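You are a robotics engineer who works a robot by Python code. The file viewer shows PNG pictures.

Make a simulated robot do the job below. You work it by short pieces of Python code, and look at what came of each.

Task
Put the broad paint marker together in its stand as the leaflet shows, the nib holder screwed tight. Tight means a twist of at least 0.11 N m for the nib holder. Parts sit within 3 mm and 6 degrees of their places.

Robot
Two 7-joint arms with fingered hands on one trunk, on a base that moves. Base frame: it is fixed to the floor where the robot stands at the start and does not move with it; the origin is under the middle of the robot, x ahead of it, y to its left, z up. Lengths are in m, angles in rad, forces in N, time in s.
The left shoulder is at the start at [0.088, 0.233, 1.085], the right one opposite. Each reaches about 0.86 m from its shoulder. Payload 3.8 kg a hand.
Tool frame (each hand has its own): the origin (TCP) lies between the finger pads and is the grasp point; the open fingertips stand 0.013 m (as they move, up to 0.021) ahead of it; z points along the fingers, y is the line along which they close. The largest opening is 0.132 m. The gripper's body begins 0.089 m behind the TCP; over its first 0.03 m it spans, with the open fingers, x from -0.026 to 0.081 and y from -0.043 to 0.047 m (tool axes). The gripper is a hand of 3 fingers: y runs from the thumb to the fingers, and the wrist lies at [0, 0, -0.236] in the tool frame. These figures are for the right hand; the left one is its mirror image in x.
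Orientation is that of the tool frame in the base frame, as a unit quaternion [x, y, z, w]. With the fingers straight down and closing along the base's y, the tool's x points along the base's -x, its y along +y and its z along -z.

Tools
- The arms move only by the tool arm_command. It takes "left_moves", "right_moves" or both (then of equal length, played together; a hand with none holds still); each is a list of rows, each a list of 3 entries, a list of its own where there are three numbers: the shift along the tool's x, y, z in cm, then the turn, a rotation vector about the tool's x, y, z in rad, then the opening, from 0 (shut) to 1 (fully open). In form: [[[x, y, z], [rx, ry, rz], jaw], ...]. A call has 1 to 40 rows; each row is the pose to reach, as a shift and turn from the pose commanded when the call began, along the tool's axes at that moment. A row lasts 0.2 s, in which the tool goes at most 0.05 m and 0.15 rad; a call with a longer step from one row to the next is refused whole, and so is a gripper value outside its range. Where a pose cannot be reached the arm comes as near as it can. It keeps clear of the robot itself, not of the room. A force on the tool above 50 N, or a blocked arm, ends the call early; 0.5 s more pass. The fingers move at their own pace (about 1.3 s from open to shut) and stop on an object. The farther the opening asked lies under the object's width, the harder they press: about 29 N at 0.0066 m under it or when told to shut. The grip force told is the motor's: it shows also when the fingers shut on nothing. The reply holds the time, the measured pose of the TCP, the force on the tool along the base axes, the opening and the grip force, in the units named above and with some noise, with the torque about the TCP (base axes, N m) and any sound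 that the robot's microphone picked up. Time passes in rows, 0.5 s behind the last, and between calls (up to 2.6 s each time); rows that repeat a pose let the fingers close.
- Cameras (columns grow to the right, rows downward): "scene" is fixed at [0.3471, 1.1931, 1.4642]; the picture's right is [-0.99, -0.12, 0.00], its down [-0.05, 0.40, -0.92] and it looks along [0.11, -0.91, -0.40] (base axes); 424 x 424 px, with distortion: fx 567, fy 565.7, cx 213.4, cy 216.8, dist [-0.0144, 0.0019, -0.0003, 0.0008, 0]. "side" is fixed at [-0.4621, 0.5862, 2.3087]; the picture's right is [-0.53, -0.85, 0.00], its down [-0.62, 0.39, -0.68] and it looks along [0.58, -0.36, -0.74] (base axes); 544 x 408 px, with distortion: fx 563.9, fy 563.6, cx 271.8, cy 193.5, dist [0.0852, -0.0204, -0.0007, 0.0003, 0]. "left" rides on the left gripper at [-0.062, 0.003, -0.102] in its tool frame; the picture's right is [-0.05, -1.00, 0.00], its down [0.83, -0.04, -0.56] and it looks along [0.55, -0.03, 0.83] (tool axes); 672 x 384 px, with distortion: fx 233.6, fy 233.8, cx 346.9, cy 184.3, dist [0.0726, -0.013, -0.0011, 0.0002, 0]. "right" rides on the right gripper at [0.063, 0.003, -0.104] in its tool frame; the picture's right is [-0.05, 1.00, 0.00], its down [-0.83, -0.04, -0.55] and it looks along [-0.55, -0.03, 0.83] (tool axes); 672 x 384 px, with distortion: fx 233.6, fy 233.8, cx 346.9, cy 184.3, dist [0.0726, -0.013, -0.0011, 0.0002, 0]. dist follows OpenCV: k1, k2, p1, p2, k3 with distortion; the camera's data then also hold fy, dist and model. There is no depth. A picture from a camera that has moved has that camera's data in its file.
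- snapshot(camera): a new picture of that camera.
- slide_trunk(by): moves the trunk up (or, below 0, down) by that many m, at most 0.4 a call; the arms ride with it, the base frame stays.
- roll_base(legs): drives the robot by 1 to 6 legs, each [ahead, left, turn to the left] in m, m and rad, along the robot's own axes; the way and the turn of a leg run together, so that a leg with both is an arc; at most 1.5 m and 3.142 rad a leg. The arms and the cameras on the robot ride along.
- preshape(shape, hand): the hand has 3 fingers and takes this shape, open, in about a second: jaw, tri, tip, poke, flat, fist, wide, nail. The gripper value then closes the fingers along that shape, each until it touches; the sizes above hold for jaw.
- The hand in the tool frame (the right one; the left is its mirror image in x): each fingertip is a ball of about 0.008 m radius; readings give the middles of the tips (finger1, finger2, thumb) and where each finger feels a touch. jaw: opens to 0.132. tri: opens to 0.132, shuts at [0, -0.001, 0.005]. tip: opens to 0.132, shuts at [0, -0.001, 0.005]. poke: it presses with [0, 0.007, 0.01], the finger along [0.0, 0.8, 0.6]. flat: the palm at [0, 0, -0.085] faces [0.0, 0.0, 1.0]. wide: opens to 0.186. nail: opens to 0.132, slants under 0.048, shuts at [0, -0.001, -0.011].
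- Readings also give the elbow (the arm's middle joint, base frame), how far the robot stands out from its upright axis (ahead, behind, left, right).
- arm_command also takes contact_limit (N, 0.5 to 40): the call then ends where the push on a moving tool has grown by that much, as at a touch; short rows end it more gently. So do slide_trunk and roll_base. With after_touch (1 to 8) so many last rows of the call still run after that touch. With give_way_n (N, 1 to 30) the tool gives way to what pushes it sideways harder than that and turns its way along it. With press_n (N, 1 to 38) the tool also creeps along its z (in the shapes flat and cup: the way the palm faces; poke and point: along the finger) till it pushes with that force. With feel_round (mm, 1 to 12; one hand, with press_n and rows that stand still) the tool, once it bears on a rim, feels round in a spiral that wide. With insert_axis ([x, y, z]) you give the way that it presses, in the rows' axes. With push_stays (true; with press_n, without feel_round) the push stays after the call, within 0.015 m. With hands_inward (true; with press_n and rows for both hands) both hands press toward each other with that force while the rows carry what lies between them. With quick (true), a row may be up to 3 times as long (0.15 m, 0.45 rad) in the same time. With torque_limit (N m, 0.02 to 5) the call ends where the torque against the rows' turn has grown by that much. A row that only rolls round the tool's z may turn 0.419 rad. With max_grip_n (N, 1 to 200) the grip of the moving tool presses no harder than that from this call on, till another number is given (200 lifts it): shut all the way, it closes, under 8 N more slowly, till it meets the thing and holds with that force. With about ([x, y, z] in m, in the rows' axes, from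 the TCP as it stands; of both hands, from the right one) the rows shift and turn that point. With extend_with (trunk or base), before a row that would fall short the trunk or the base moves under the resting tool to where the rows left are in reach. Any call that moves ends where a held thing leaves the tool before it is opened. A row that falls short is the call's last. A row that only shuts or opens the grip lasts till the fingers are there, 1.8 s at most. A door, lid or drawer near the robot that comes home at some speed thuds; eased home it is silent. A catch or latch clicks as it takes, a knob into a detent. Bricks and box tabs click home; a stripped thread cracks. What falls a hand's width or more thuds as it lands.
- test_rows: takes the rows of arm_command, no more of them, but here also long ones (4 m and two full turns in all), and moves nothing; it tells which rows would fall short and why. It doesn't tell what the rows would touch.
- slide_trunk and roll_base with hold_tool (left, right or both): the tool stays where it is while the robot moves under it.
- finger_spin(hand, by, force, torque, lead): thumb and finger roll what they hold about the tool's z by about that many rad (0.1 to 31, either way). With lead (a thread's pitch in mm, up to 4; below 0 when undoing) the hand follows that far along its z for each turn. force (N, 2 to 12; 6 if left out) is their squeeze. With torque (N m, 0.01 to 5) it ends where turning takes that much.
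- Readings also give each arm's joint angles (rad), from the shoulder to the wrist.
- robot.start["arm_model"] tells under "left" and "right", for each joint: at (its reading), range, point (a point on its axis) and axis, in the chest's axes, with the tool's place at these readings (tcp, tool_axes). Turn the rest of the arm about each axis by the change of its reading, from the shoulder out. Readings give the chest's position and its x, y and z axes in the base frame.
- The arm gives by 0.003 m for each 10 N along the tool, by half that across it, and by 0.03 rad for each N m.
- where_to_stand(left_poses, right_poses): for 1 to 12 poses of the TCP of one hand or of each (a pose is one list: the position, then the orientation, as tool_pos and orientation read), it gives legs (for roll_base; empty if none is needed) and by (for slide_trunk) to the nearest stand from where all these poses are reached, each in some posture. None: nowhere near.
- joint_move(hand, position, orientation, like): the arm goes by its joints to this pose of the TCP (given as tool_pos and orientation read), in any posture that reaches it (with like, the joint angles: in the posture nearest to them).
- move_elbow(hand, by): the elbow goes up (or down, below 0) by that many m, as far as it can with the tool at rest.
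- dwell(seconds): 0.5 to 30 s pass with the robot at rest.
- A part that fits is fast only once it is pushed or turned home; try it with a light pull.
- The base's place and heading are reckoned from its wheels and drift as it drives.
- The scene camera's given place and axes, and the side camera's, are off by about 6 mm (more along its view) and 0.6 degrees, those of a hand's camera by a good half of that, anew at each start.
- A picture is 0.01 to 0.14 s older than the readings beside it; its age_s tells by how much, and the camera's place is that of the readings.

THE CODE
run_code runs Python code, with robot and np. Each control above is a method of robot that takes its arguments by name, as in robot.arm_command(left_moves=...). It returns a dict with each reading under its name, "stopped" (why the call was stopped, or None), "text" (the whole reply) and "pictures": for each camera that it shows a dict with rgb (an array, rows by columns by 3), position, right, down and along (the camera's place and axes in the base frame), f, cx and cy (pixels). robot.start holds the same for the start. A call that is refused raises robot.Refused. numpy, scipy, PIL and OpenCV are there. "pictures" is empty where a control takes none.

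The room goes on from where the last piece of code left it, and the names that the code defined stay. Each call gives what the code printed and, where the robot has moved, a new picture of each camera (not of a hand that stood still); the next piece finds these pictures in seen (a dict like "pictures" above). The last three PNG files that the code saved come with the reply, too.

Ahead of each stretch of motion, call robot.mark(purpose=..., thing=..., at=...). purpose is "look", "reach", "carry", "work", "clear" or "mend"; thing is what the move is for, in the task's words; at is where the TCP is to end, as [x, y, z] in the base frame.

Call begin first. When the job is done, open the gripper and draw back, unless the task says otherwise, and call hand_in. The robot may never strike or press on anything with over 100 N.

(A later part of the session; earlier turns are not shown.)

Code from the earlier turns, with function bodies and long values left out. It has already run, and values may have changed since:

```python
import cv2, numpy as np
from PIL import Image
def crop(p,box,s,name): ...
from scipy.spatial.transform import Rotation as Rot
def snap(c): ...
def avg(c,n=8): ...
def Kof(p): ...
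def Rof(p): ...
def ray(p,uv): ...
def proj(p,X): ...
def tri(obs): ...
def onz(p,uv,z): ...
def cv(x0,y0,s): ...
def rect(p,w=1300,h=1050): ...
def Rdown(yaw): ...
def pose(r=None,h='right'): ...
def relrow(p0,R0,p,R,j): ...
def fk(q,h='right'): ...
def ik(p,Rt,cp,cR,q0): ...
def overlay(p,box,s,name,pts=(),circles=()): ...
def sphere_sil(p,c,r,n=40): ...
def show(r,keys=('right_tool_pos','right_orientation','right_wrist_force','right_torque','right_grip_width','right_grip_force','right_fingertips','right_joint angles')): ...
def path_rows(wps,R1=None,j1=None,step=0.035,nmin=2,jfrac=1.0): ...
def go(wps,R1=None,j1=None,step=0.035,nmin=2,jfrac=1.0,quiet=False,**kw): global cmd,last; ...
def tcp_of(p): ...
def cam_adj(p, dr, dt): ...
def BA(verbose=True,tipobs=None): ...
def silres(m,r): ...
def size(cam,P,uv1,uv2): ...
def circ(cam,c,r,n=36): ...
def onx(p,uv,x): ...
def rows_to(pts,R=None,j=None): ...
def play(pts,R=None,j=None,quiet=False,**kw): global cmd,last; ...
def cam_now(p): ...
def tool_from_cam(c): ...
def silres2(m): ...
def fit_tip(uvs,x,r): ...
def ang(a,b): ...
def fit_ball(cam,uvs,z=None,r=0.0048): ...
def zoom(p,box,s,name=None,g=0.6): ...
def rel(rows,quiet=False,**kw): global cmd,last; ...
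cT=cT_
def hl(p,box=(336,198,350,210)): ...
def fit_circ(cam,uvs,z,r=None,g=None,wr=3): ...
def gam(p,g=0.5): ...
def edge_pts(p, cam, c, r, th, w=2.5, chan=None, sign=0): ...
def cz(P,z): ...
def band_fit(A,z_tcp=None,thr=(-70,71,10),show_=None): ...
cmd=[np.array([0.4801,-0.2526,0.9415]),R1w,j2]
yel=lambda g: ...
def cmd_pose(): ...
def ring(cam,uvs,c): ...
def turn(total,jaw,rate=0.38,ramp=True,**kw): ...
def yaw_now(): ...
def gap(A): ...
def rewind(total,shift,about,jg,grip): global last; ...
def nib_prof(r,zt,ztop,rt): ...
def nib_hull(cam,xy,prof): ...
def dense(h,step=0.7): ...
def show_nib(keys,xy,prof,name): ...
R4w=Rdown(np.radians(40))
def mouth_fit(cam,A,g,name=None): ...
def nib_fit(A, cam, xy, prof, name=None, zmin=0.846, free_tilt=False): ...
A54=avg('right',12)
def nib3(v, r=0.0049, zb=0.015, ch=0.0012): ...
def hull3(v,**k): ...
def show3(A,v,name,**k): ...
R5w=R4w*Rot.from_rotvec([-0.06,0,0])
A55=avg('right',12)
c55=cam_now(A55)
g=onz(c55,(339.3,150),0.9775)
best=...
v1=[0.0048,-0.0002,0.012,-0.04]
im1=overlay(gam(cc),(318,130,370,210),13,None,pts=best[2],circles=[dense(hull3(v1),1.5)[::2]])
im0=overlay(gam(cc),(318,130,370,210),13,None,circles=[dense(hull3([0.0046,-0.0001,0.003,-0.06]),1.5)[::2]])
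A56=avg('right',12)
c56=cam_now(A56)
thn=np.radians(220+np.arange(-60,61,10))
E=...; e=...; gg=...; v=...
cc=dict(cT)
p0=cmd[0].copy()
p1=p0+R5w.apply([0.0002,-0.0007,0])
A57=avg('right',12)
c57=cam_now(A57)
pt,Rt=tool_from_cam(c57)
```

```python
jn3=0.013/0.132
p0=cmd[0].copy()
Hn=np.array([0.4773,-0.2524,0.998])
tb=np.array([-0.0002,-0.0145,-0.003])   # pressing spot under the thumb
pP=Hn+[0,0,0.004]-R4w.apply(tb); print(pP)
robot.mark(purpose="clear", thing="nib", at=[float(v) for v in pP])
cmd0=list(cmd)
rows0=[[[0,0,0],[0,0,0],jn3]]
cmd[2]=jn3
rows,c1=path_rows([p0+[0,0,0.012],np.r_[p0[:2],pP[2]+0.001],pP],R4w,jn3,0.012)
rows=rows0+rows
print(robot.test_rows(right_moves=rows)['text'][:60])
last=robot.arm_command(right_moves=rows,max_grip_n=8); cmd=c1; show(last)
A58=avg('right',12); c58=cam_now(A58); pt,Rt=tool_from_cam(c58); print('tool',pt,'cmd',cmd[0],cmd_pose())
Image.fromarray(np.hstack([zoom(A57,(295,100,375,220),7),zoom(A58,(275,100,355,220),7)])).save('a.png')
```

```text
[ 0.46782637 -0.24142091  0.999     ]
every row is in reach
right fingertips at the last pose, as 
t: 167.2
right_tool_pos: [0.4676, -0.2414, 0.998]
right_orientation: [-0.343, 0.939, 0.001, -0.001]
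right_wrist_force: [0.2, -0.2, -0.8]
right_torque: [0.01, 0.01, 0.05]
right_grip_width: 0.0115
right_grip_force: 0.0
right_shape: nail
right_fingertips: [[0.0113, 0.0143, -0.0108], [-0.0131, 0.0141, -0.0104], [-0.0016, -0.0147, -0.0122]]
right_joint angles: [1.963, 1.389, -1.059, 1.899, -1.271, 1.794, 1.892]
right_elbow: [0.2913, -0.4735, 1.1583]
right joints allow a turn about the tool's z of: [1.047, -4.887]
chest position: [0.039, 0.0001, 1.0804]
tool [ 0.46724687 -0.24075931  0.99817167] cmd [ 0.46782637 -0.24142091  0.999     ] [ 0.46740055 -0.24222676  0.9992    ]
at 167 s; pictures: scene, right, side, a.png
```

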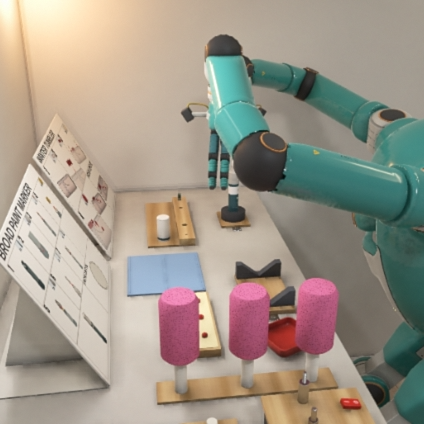

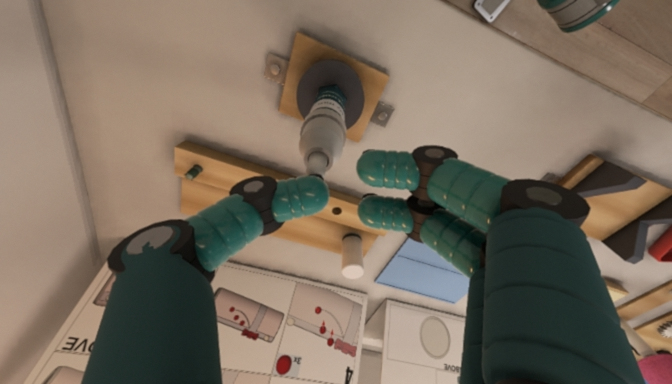

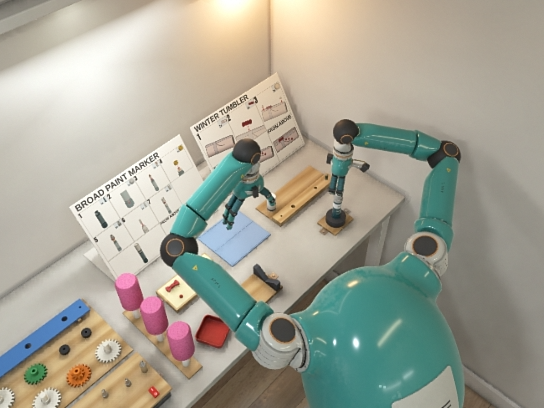

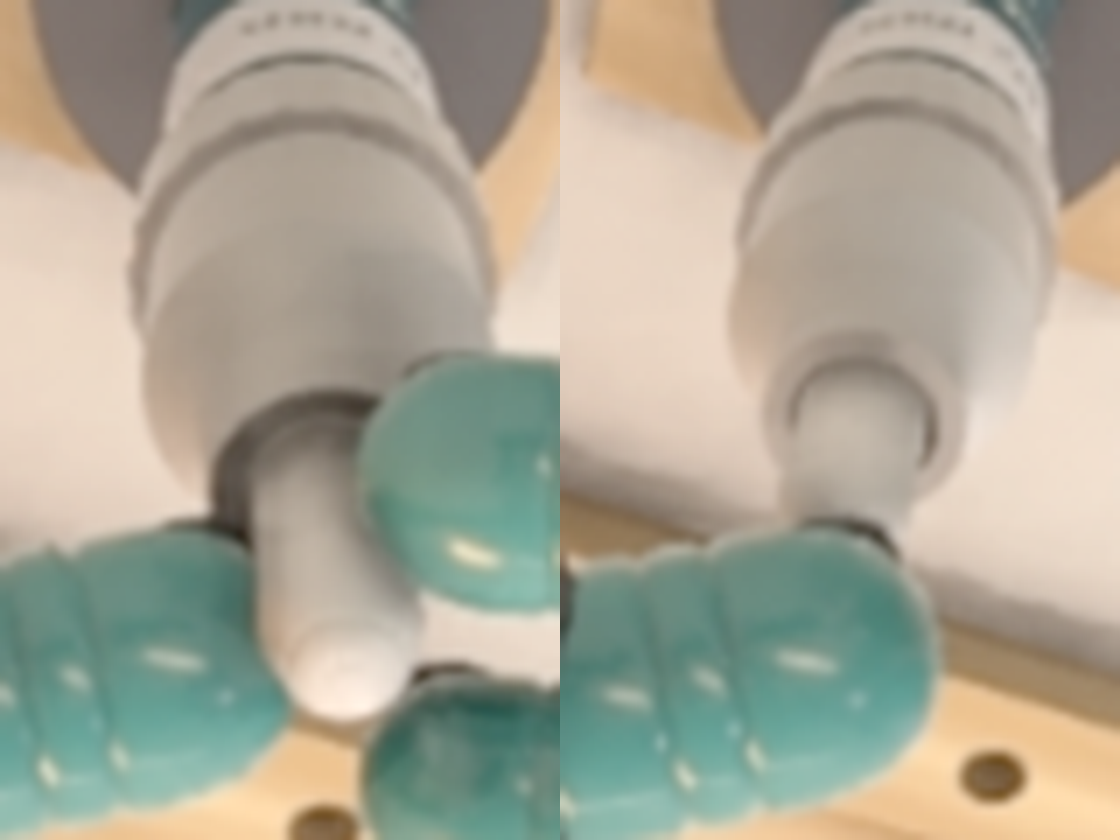

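```python
gg=onz(c58,(318.3,161.3),0.9775); thn=np.radians(220+np.arange(-90,91,10))
for w in (2,1.5):
    E=edge_pts(A58,c58,gg,0.0057,thn,w=w,chan=lambda q:q[...,0],sign=1)
    v,e=fit_circ(c58,E,gg[2],0.0057,g=gg[:2],wr=5); gg=np.r_[v[:2],gg[2]]
off=Rt.inv().apply(gg-pt); print(gg,v[2],e,'tool',off)
d=np.array([off[0]-(-0.0008),0,0]); d[0]=np.clip(d[0],-0.001,0.001); print(d)
robot.mark(purpose="work", thing="nib", at=[float(cmd[0][0]),float(cmd[0][1]),0.990])
rows=[[[d[0]*100,0,0.12*k],[0,0,0],jn3] for k in range(1,14)]
rel(rows,contact_limit=9,max_grip_n=20)
print(cmd_pose())
A59=avg('right',12); c59=cam_now(A59); pt,Rt=tool_from_cam(c59); print('tool',pt)
Image.fromarray(np.hstack([zoom(A58,(275,100,355,220),7),zoom(A59,(275,100,355,220),7)])).save('a.png')
```

```text
[ 0.47673076 -0.25222712  0.9775    ] 0.005761376028191506 0.46280658508355327 tool [ 0.00011157 -0.01492209  0.02064199]
[0.00091157 0.         0.        ]
STOPPED stopped in row 11 (right hand): the force on the tool changed by as much as was asked; the commanded pose now lies on the row's line, as far along as the tool got
t: 169.9
right_tool_pos: [0.4669, -0.2414, 0.9938]
right_orientation: [-0.342, 0.94, -0.002, 0.003]
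right_wrist_force: [-1.4, -0.3, 5.2]
right_torque: [-0.04, -0.04, -0.01]
right_grip_width: 0.0124
right_grip_force: 0.1
right_shape: nail
right_fingertips: [[0.0113, 0.0143, -0.0108], [-0.0127, 0.0136, -0.0099], [0.0004, -0.0162, -0.0118]]
right_touch: [-, -, [-0.0001, -0.0155, -0.0033]]
right_joint angles: [1.951, 1.395, -1.058, 1.915, -1.283, 1.784, 1.895]
right_elbow: [0.292, -0.4742, 1.1573]
right joints allow a turn about the tool's z of: [1.047, -4.887]
chest position: [0.0387, 0.0003, 1.0804]
heard: snap
stopped in row 11 (right hand): the force on the tool changed by as much as was asked; the commanded pose now lies on the row's line, as far along as the tool got
[ 0.46725152 -0.24220184  0.99116667]
tool [ 0.46547352 -0.24249173  0.99418036]
at 170 s; pictures: scene, right, side, a.png
```

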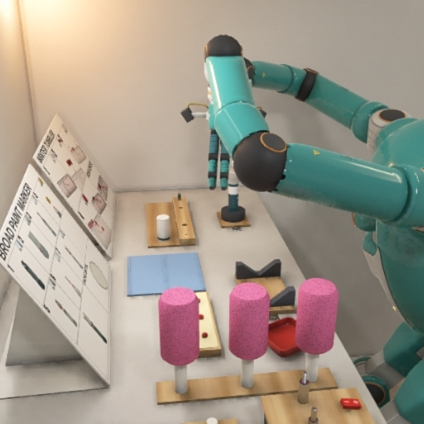

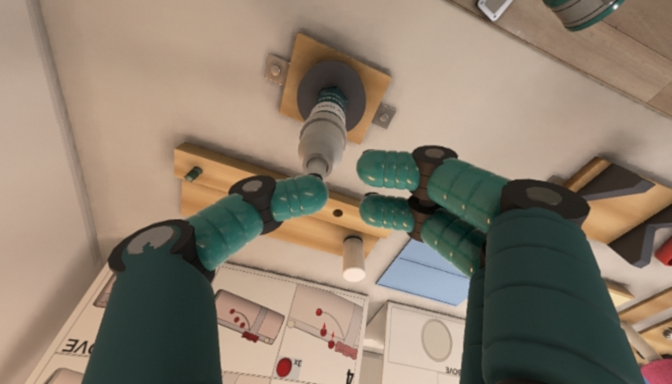

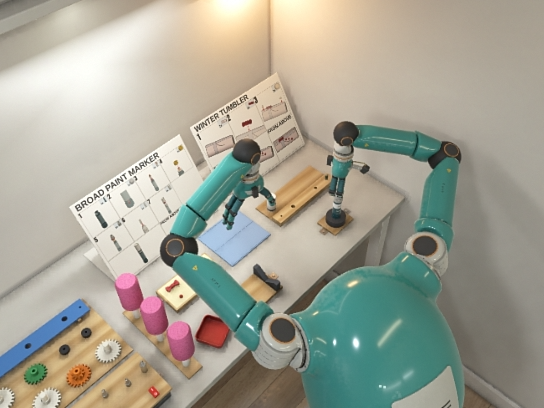

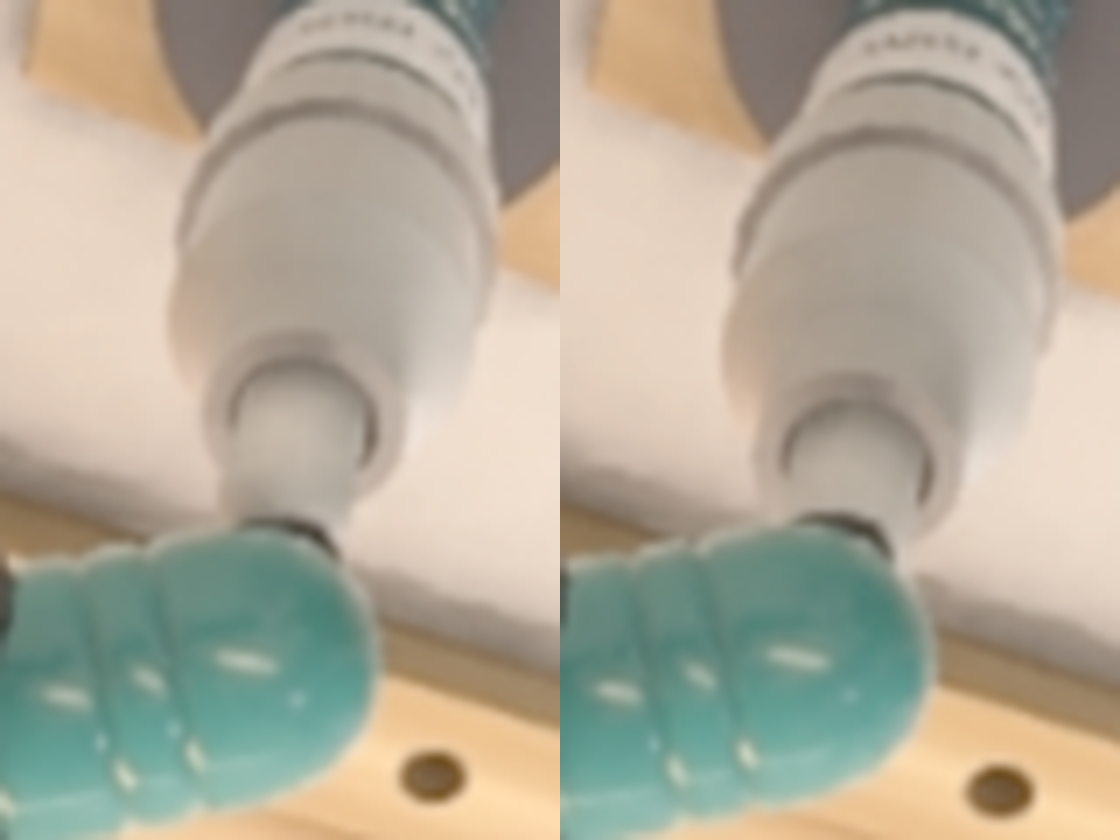

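```python
cmd[0]=np.array([0.4673,-0.2420,0.9912]); cmd[1]=R4w; cmd[2]=jn3
C0=np.array([0.6393,-0.0976,0.8876])
cb=np.array([0,0.0,0])
jc=0.039/0.132
p0=cmd[0].copy()
robot.mark(purpose="reach", thing="cap", at=[float(C0[0]),float(C0[1]),0.897])
go([p0+[0.001,0.001,0.016],[0.50,-0.212,1.012],[0.59,-0.138,0.975],[C0[0]-0.003,C0[1]-0.003,0.925],[C0[0],C0[1],0.897]],R1=R4w,j1=jc,step=0.032)
A60=avg('right',12); c60=cam_now(A60); pt,Rt=tool_from_cam(c60); print('tool',pt,'cmd',cmd[0],cmd_pose())
overlay(gam(A60),(290,100,400,230),8,'a.png',circles=[circ(c60,C0,0.016),circ(c60,cz(C0,0.8249),0.016)]);
```

```text
t: 173.0
right_tool_pos: [0.641, -0.0964, 0.8973]
right_orientation: [-0.342, 0.94, 0.0, 0.001]
right_wrist_force: [0.9, 0.4, -0.9]
right_torque: [0.0, 0.01, 0.0]
right_grip_width: 0.0373
right_grip_force: 0.1
right_shape: nail
right_fingertips: [[0.0112, 0.0269, -0.0101], [-0.0125, 0.0266, -0.0104], [0.0002, -0.0295, -0.0123]]
right_joint angles: [2.028, 0.684, -1.286, 1.007, -1.518, 1.635, 1.642]
right_elbow: [0.4039, -0.2829, 1.1124]
right joints allow a turn about the tool's z of: [1.396, -4.538]
chest position: [0.0406, 0.0002, 1.079]
tool [ 0.63889193 -0.09564419  0.898952  ] cmd [ 0.6393 -0.0976  0.897 ] [ 0.63919475 -0.09769738  0.89673333]
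at 173 s; pictures: scene, right, side, a.png
```

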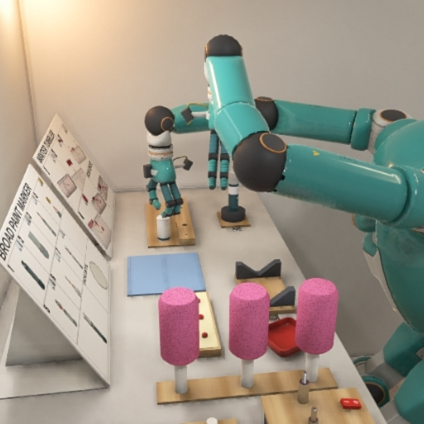

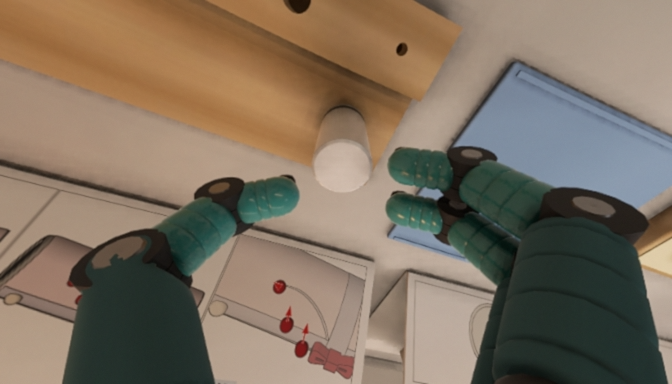

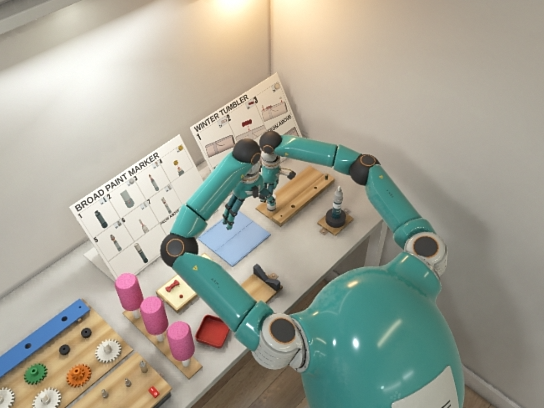

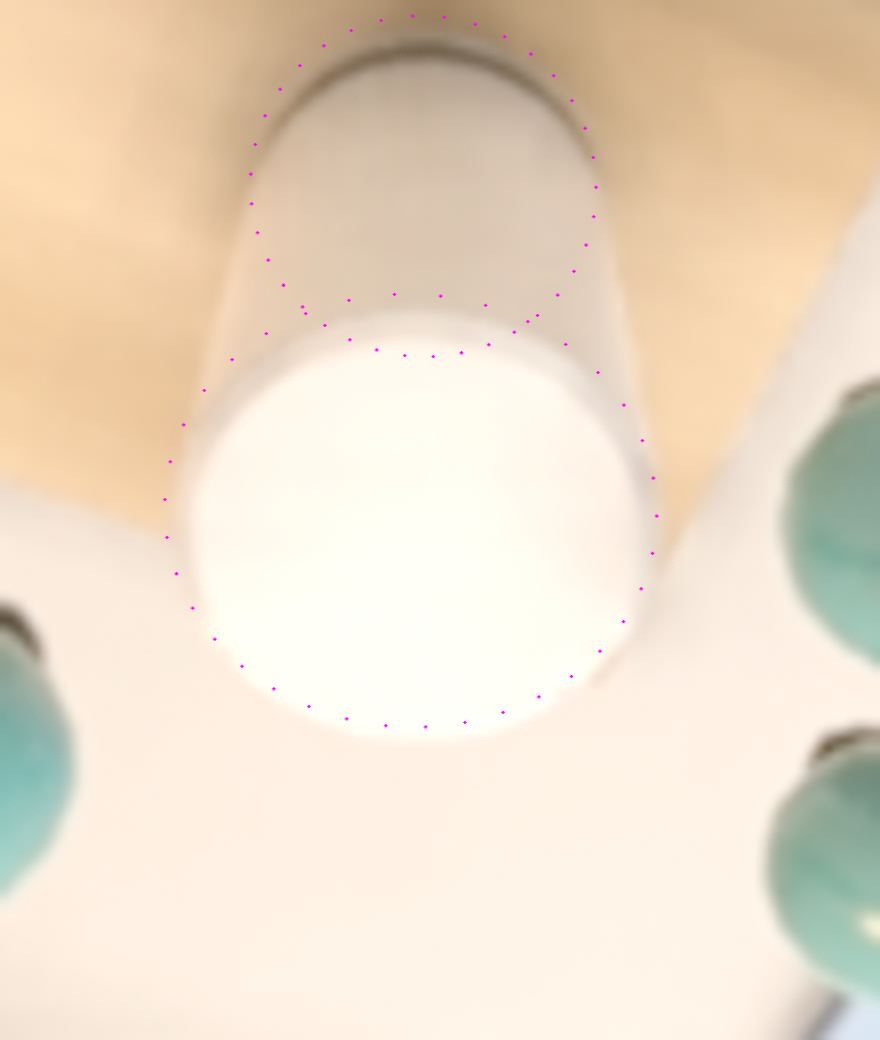

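```python
pC=np.r_[C0[:2],0.852]+R4w.apply([-0.0017,-0.0003,0])
robot.mark(purpose="reach", thing="cap", at=[float(v) for v in pC])
go([np.r_[pC[:2],0.882],pC],R1=R4w,j1=jc,step=0.016)
A61=avg('right',12); c61=cam_now(A61); pt,Rt=tool_from_cam(c61); print('tool',pt,'cmd',cmd[0],cmd_pose())
cc=dict(cT);cc['rgb']=A61['rgb']
overlay(gam(cc,) ,(280,110,410,290),6,'a.png',circles=[circ(cT,[0,0,0.852-0.8876],0.015),circ(cT,[0,0,0.852-0.8249],0.016)]);
```

```text
t: 174.1
right_tool_pos: [0.6415, -0.0967, 0.8527]
right_orientation: [-0.342, 0.94, 0.0, 0.0]
right_wrist_force: [0.2, -0.4, -0.1]
right_torque: [0.0, 0.01, 0.01]
right_grip_width: 0.0379
right_grip_force: 0.0
right_shape: nail
right_fingertips: [[0.0112, 0.0269, -0.0101], [-0.0119, 0.0269, -0.0109], [0.0002, -0.0295, -0.0123]]
right_joint angles: [1.96, 0.668, -1.306, 1.012, -1.55, 1.564, 1.644]
right_elbow: [0.4069, -0.2878, 1.0895]
right joints allow a turn about the tool's z of: [1.222, -4.538]
chest position: [0.0407, 0.0002, 1.0789]
tool [ 0.64128791 -0.0964871   0.8517112 ] cmd [ 0.64079511 -0.09673707  0.852     ] [ 0.64107891 -0.09697876  0.8519    ]
at 174 s; pictures: scene, right, side, a.png
```

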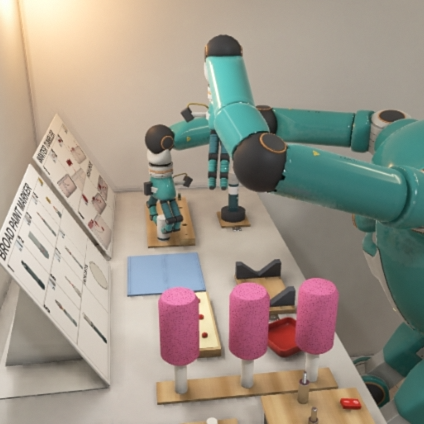

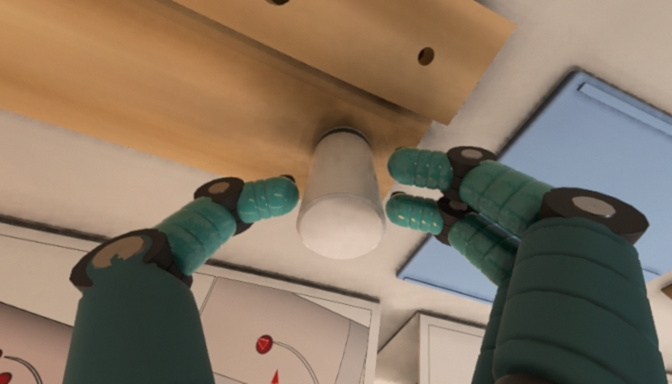

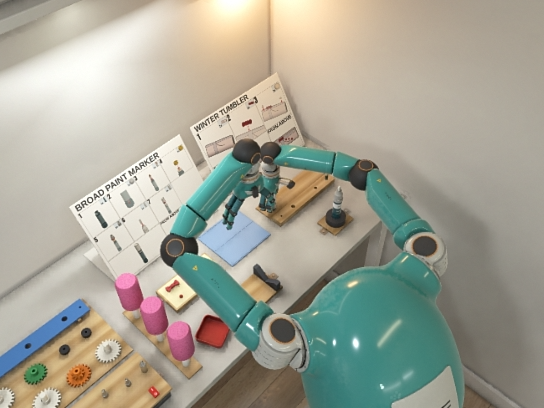

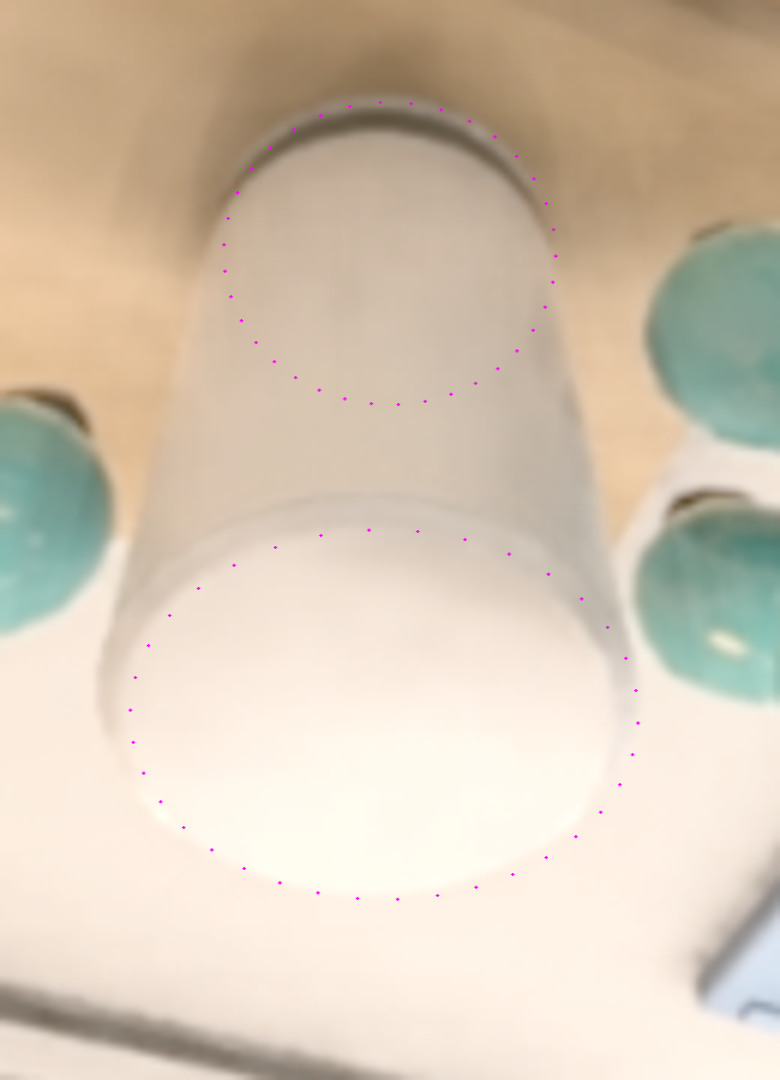

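```python
jc2=0.020/0.132
sh=[0.07,-0.12,0]
rel([[sh,[0,0,0],0.034/0.132],[sh,[0,0,0],0.029/0.132],[sh,[0,0,0],jc2],[sh,[0,0,0],jc2]],max_grip_n=12)
A62=avg('right',12)
cc=dict(cT);cc['rgb']=A62['rgb']
overlay(gam(cc,) ,(280,110,410,290),6,'a.png',circles=[circ(cT,[0,0,0.852-0.8876],0.015),circ(cT,[0,0,0.852-0.8249],0.016)]);
```

```text
t: 176.1
right_tool_pos: [0.6412, -0.0984, 0.8522]
right_orientation: [-0.342, 0.94, 0.0, 0.001]
right_wrist_force: [0.5, -0.5, -0.8]
right_mean force: [0.05, 0.04, 0.18]
right_torque: [0.02, 0.04, 0.02]
right_grip_width: 0.025
right_grip_force: 12.6
right_shape: nail
right_fingertips: [[0.0117, 0.0197, -0.0116], [-0.0116, 0.0204, -0.0114], [-0.0008, -0.0214, -0.0125]]
right_touch: [[0.0074, 0.0154, -0.0081], [-0.007, 0.0143, -0.0073], [-0.0005, -0.014, -0.0106]]
right_joint angles: [1.96, 0.672, -1.306, 1.016, -1.55, 1.564, 1.642]
right_elbow: [0.4086, -0.2813, 1.0891]
right joints allow a turn about the tool's z of: [1.222, -4.538]
chest position: [0.0406, 0.0002, 1.0789]
at 176 s; pictures: scene, right, side, a.png
```

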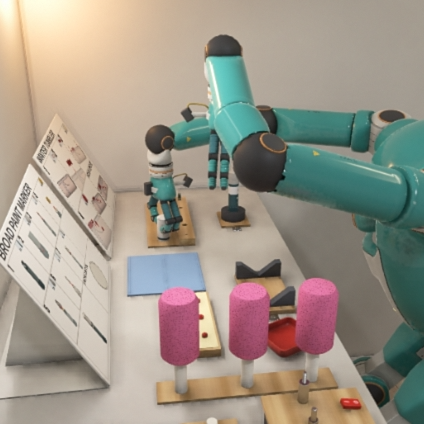

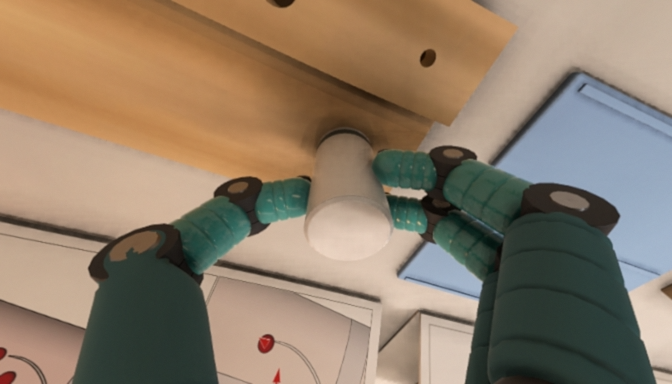

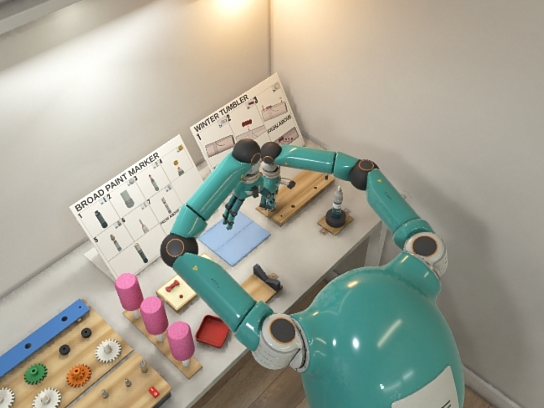

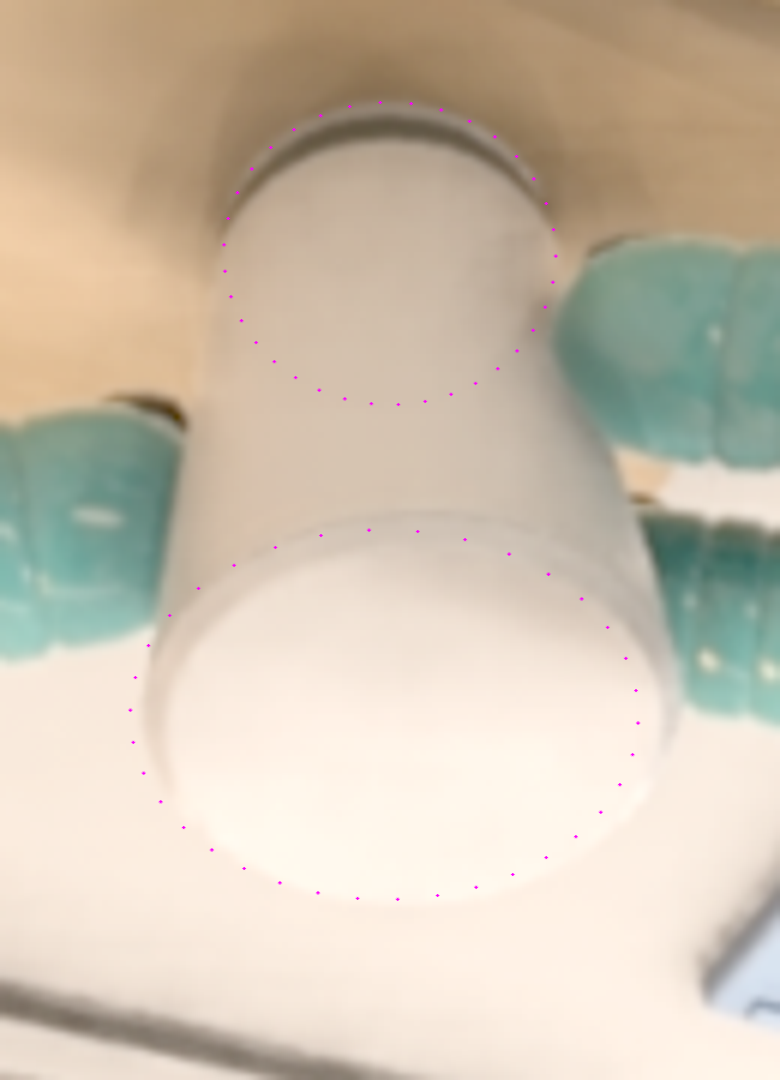

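```python
cbot=np.array([-0.0001,0.0,0.027])
R6w=R4w*Rot.from_rotvec([-0.027,0,0])
Hc=np.array([0.4770,-0.2524,1.004])
pK=Hc-R6w.apply(cbot); print(pK)
p0=cmd[0].copy()
robot.mark(purpose="carry", thing="cap", at=[float(v) for v in pK])
go([p0+[-0.002,-0.002,0.04],[0.60,-0.137,0.98],[0.535,-0.198,1.034],[pK[0]+0.010,pK[1]+0.009,pK[2]+0.004],pK],R1=R6w,step=0.032,max_grip_n=12)
A63=avg('right',12); c63=cam_now(A63); pt,Rt=tool_from_cam(c63); print('tool',pt,'cmd',cmd[0],cmd_pose())
cc=dict(cT);cc['rgb']=A63['rgb']
overlay(gam(cc,) ,(280,60,410,280),5,'a.png',circles=[circ(cT,[0,0.0017,0.852-0.8876],0.015),circ(cT,[0,0,0.852-0.8249],0.016),circ(c63,cz(Hc,0.9245),0.0138),circ(c63,cz(Hc,0.9435),0.0157)]);
```

```text
[ 0.47739193 -0.25302266  1.03099016]
t: 179.3
right_tool_pos: [0.4772, -0.2539, 1.0318]
right_orientation: [-0.341, 0.94, 0.015, -0.006]
right_wrist_force: [-0.5, 0.2, -0.7]
right_torque: [-0.03, 0.02, 0.01]
right_grip_width: 0.0239
right_grip_force: 12.0
right_shape: nail
right_fingertips: [[0.0117, 0.0197, -0.0116], [-0.0116, 0.0185, -0.0117], [-0.0008, -0.0214, -0.0125]]
right_touch: [[0.0077, 0.0146, -0.0084], [-0.0058, 0.014, -0.0054], [-0.001, -0.0152, -0.0113]]
right_joint angles: [2.1, 1.41, -1.175, 1.792, -1.199, 1.808, 1.801]
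right_elbow: [0.2853, -0.4711, 1.1856]
right joints allow a turn about the tool's z of: [1.222, -4.887]
chest position: [0.0393, 0.0003, 1.0834]
tool [ 0.47519604 -0.25302163  1.03058215] cmd [ 0.47739193 -0.25302266  1.03099016] [ 0.47721247 -0.25285815  1.03125317]
at 179 s; pictures: scene, right, side, a.png
```

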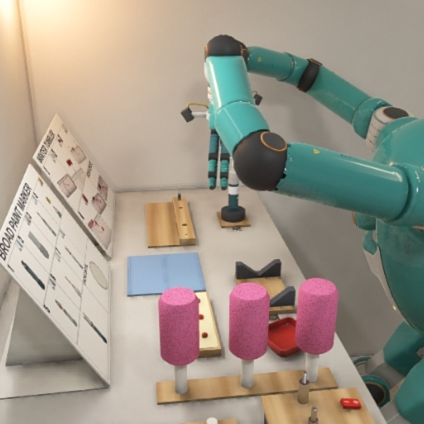

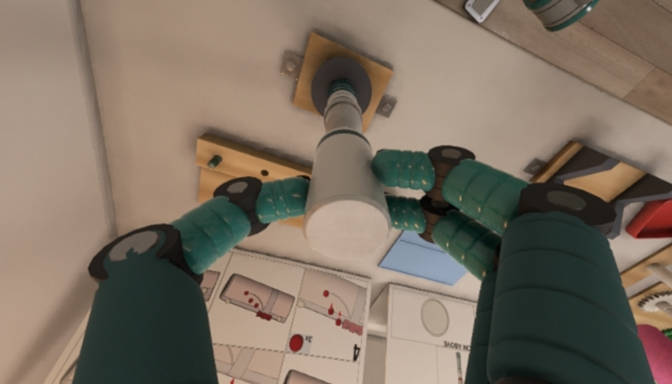

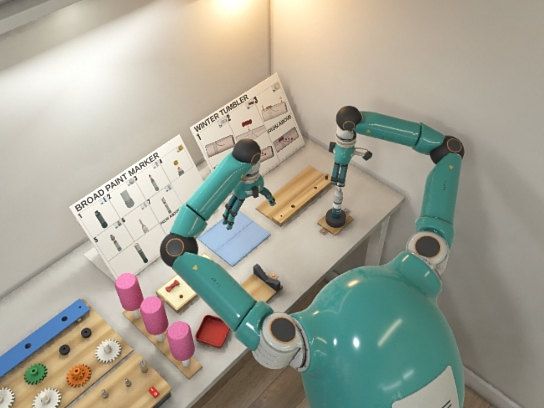

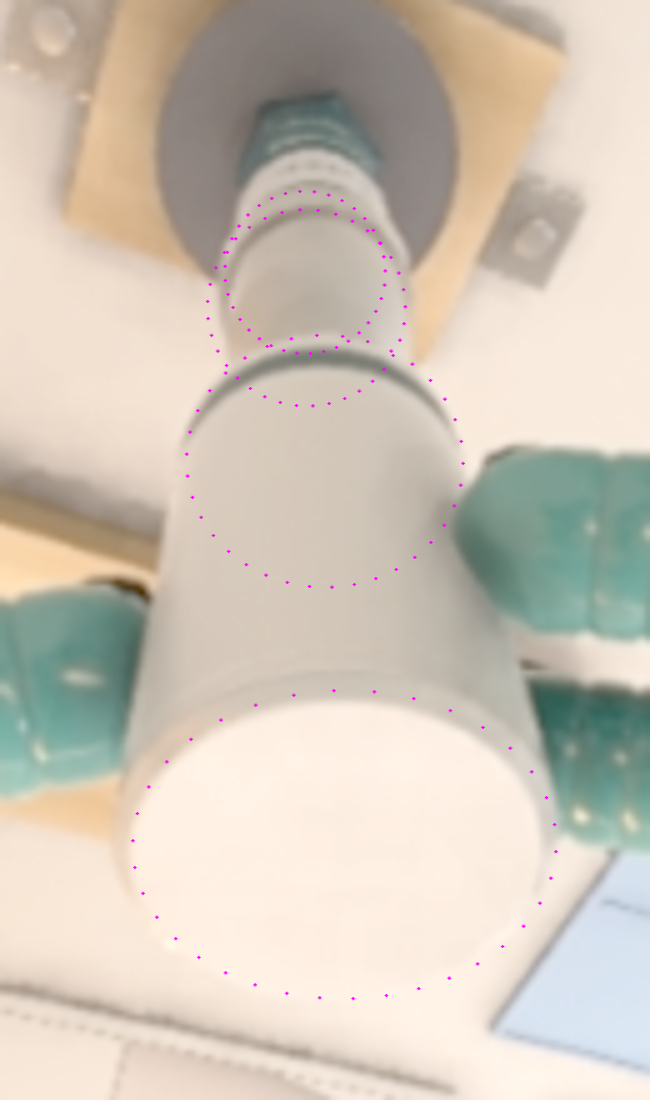

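```python
p1=np.r_[cmd[0][:2],0.993]
robot.mark(purpose="carry", thing="cap", at=[float(v) for v in p1])
go([p1],R1=R6w,step=0.012,max_grip_n=12,contact_limit=4)
A64=avg('right',12); c64=cam_now(A64); pt,Rt=tool_from_cam(c64); print('tool',pt,'cmd',cmd[0],cmd_pose())
cc=dict(cT);cc['rgb']=A64['rgb']
zt=0.993
axp=lambda z:np.array([-0.0003,-0.0004-0.025*(z-0.027),z])
overlay(gam(cc) ,(305,85,385,175),11,'a.png',circles=[circ(cT,axp(0.027),0.016),circ(cT,axp(zt-0.9245),0.0138),circ(cT,axp(zt-0.9435),0.0157),circ(cT,axp(zt-0.9435),0.0136)]);
print(band_fit(A64,z_tcp=zt), axp(zt-0.9245))
```

```text
t: 181.2
right_tool_pos: [0.4756, -0.2537, 0.9934]
right_orientation: [-0.343, 0.939, 0.014, -0.006]
right_wrist_force: [-0.3, 0.2, -0.5]
right_torque: [0.0, 0.02, 0.03]
right_grip_width: 0.0239
right_grip_force: 11.9
right_shape: nail
right_fingertips: [[0.0117, 0.0197, -0.0116], [-0.0116, 0.0185, -0.0117], [-0.0008, -0.0214, -0.0125]]
right_touch: [[0.0085, 0.0134, -0.0067], [-0.0074, 0.0134, -0.0062], [-0.0004, -0.0147, -0.0116]]
right_joint angles: [2.025, 1.422, -1.19, 1.854, -1.243, 1.728, 1.812]
right_elbow: [0.2877, -0.4769, 1.1744]
right joints allow a turn about the tool's z of: [1.222, -4.887]
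chest position: [0.0395, 0.0004, 1.0833]
tool [ 0.47556976 -0.25278577  0.99224769] cmd [ 0.47739193 -0.25302266  0.993     ] [ 0.47721247 -0.25285815  0.99325317]
(array([ 0.0002, -0.0025,  0.0685]), np.float64(1.56)) [-0.0003    -0.0014375  0.0685   ]
at 181 s; pictures: scene, right, side, a.png
```

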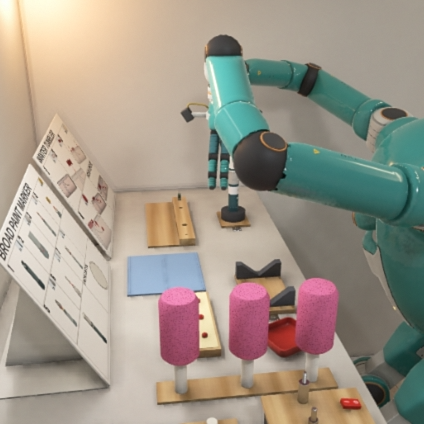

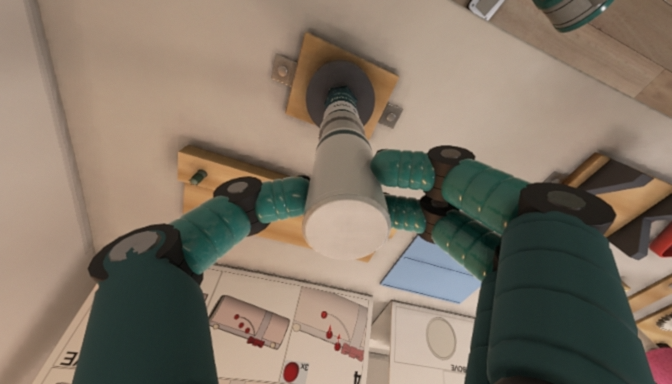

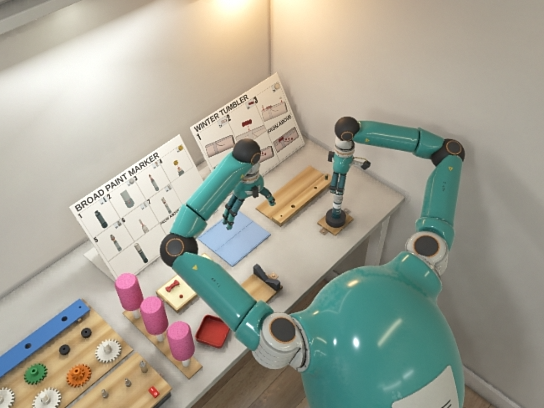

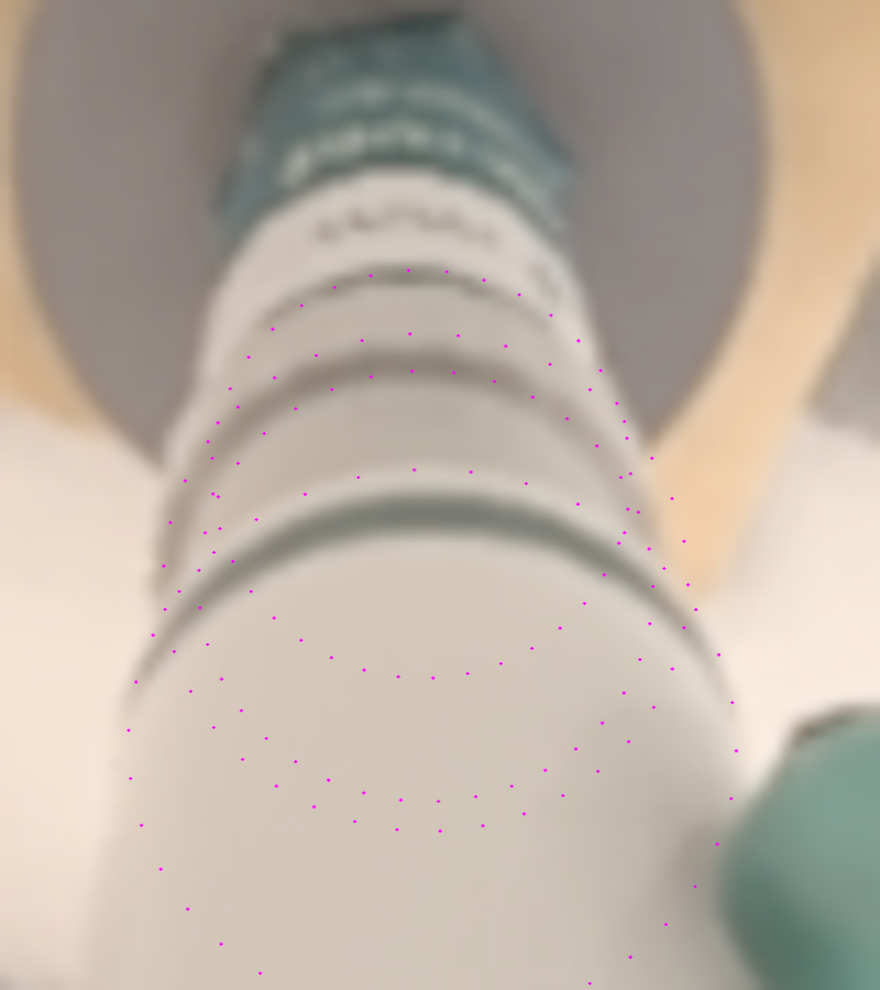

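```python
p0=cmd[0].copy()
p1=p0+R6w.apply([0,-0.001,0])
robot.mark(purpose="work", thing="cap", at=[float(p1[0]),float(p1[1]),0.971])
zs=list(np.arange(0.991,0.9775,-0.0026))+list(np.arange(0.9765,0.9625,-0.0012))
rows=[relrow(p0,cmd[1],np.r_[p1[:2],z],R6w,jc2) for z in zs]
rel(rows,contact_limit=12,max_grip_n=20)
print(cmd_pose())
A65=avg('right',12); c65=cam_now(A65); pt,Rt=tool_from_cam(c65); print('tool',pt)
Image.fromarray(np.hstack([zoom(A64,(295,85,395,275),5),zoom(A65,(295,85,395,275),5)])).save('a.png')
```

```text
STOPPED stopped in row 18 (right hand): the force on the tool changed by as much as was asked; the commanded pose now lies on the row's line, as far along as the tool got
t: 185.6
right_tool_pos: [0.4794, -0.2538, 0.9696]
right_orientation: [-0.342, 0.94, 0.015, -0.002]
right_wrist_force: [0.3, -0.2, 3.8]
right_torque: [0.06, 0.01, 0.03]
right_grip_width: 0.0237
right_grip_force: 19.2
right_shape: nail
right_fingertips: [[0.0117, 0.0197, -0.0116], [-0.0116, 0.0185, -0.0117], [-0.0002, -0.0213, -0.0116]]
right_touch: [[0.0071, 0.0151, -0.0063], [-0.0068, 0.0141, -0.0054], [-0.0016, -0.0151, -0.0098]]
right_joint angles: [1.976, 1.428, -1.197, 1.878, -1.278, 1.677, 1.808]
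right_elbow: [0.2838, -0.4813, 1.1662]
right joints allow a turn about the tool's z of: [1.222, -4.887]
chest position: [0.0392, 0.0005, 1.0833]
heard: snap
stopped in row 18 (right hand): the force on the tool changed by as much as was asked; the commanded pose now lies on the row's line, as far along as the tool got
[ 0.47772564 -0.25342799  0.96921883]
tool [ 0.47832717 -0.25371388  0.96925113]
at 186 s; pictures: scene, right, side, a.png
```

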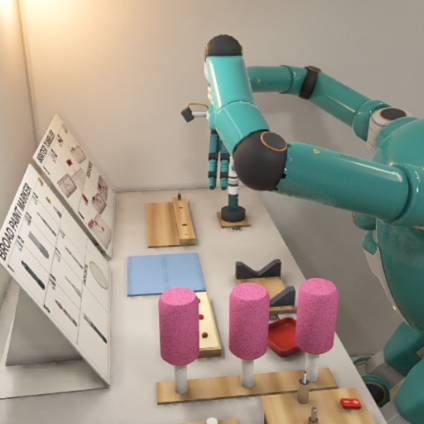

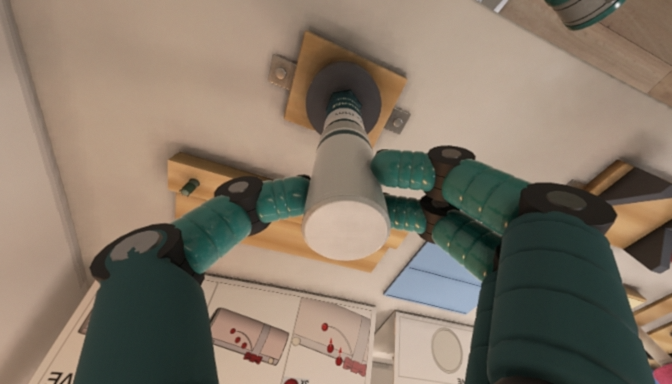

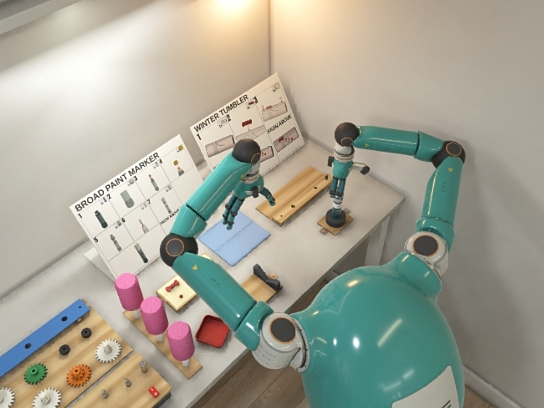

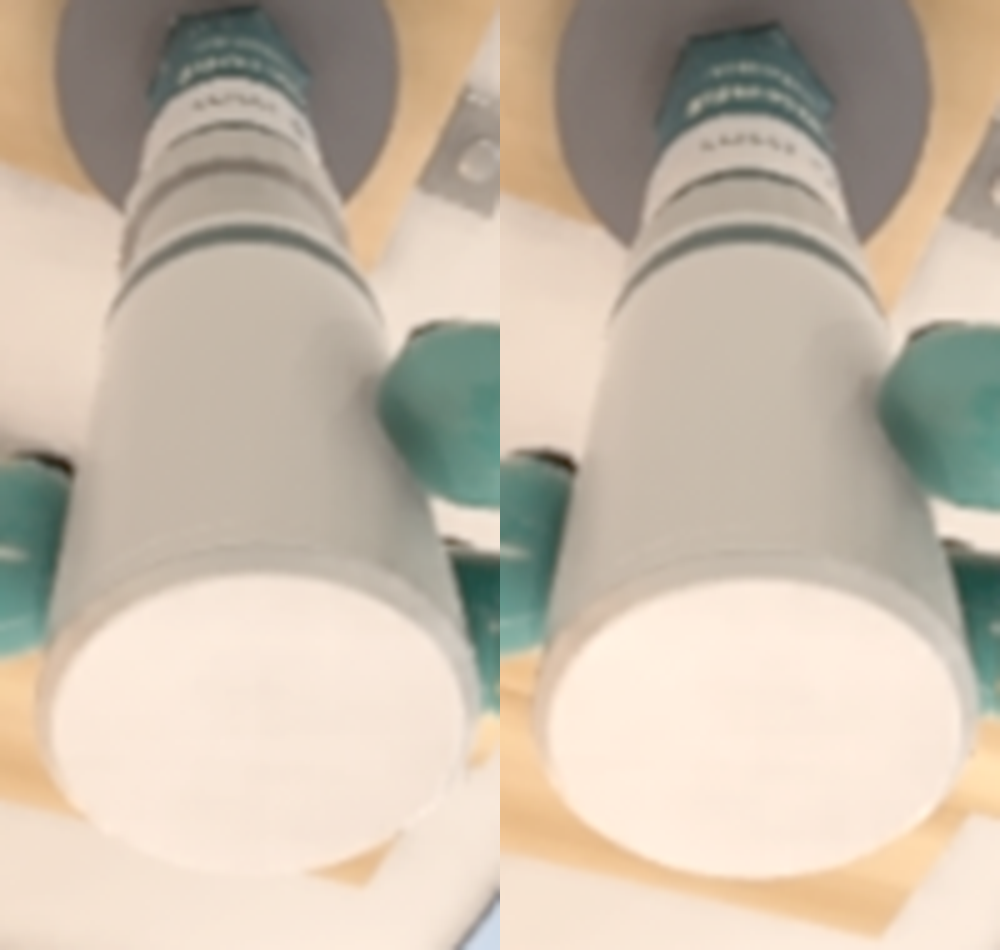

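```python
cmd[0]=np.array([0.4779,-0.2536,0.9692]); cmd[1]=R6w; cmd[2]=jc2
p0=cmd[0].copy()
pE=np.array([0.46,-0.35,1.06])
robot.mark(purpose="clear", thing="cap", at=[float(v) for v in pE])
jr=0.044/0.132
rows0=[[[0,0,0],[0,0,0],jr]]
cmd[2]=jr
rows,c1=path_rows([p0+[0,0,0.03],p0+[0,-0.002,0.058],[0.472,-0.285,1.052],pE],R4w,jr,0.026)
n=len(rows)
for i,r in enumerate(rows):
    u=max(0,(i+1-n*0.55)/(n*0.45)); r[2]=float(jr+(1-jr)*u)
rows=rows0+rows
t=robot.test_rows(right_moves=rows)['text']; print(t[:200])
if t.startswith('every row'):
    last=robot.arm_command(right_moves=rows,max_grip_n=200); cmd=[c1[0],c1[1],1.0]; show(last)
A66=avg('right',8); S66=avg('scene',12); D66=avg('side',12); L66=avg('left',8)
Image.fromarray(np.hstack([zoom(S66,(140,140,270,255),6,g=0.9),zoom(D66,(250,150,365,265),6,g=0.9)])).save('a.png')
zoom(L66,(500,20,672,190),5,'b.png',g=0.8);
```

```text
every row is in reach
right fingertips at the last pose, as now bent (base frame): [[0.438, -0.343, 1.071], [0.457, -0.328, 1.071], [0.474, -0.367, 1.072]]
t: 189.5
right_tool_pos: [0.4599, -0.35, 1.0593]
right_orientation: [-0.341, 0.94, 0.003, -0.001]
right_wrist_force: [0.3, -0.5, -0.2]
right_torque: [0.02, -0.02, -0.02]
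right_grip_width: 0.111
right_grip_force: 0.0
right_shape: nail
right_fingertips: [[0.0123, 0.0687, 0.005], [-0.0122, 0.0702, 0.0055], [0.0002, -0.0676, 0.0051]]
right_joint angles: [2.053, 1.614, -1.096, 1.749, -1.211, 1.915, 1.571]
right_elbow: [0.2303, -0.5073, 1.1866]
right joints allow a turn about the tool's z of: [1.396, -4.538]
chest position: [0.0395, 0.0004, 1.0834]
at 190 s; pictures: scene, right, side, a.png, b.png
```

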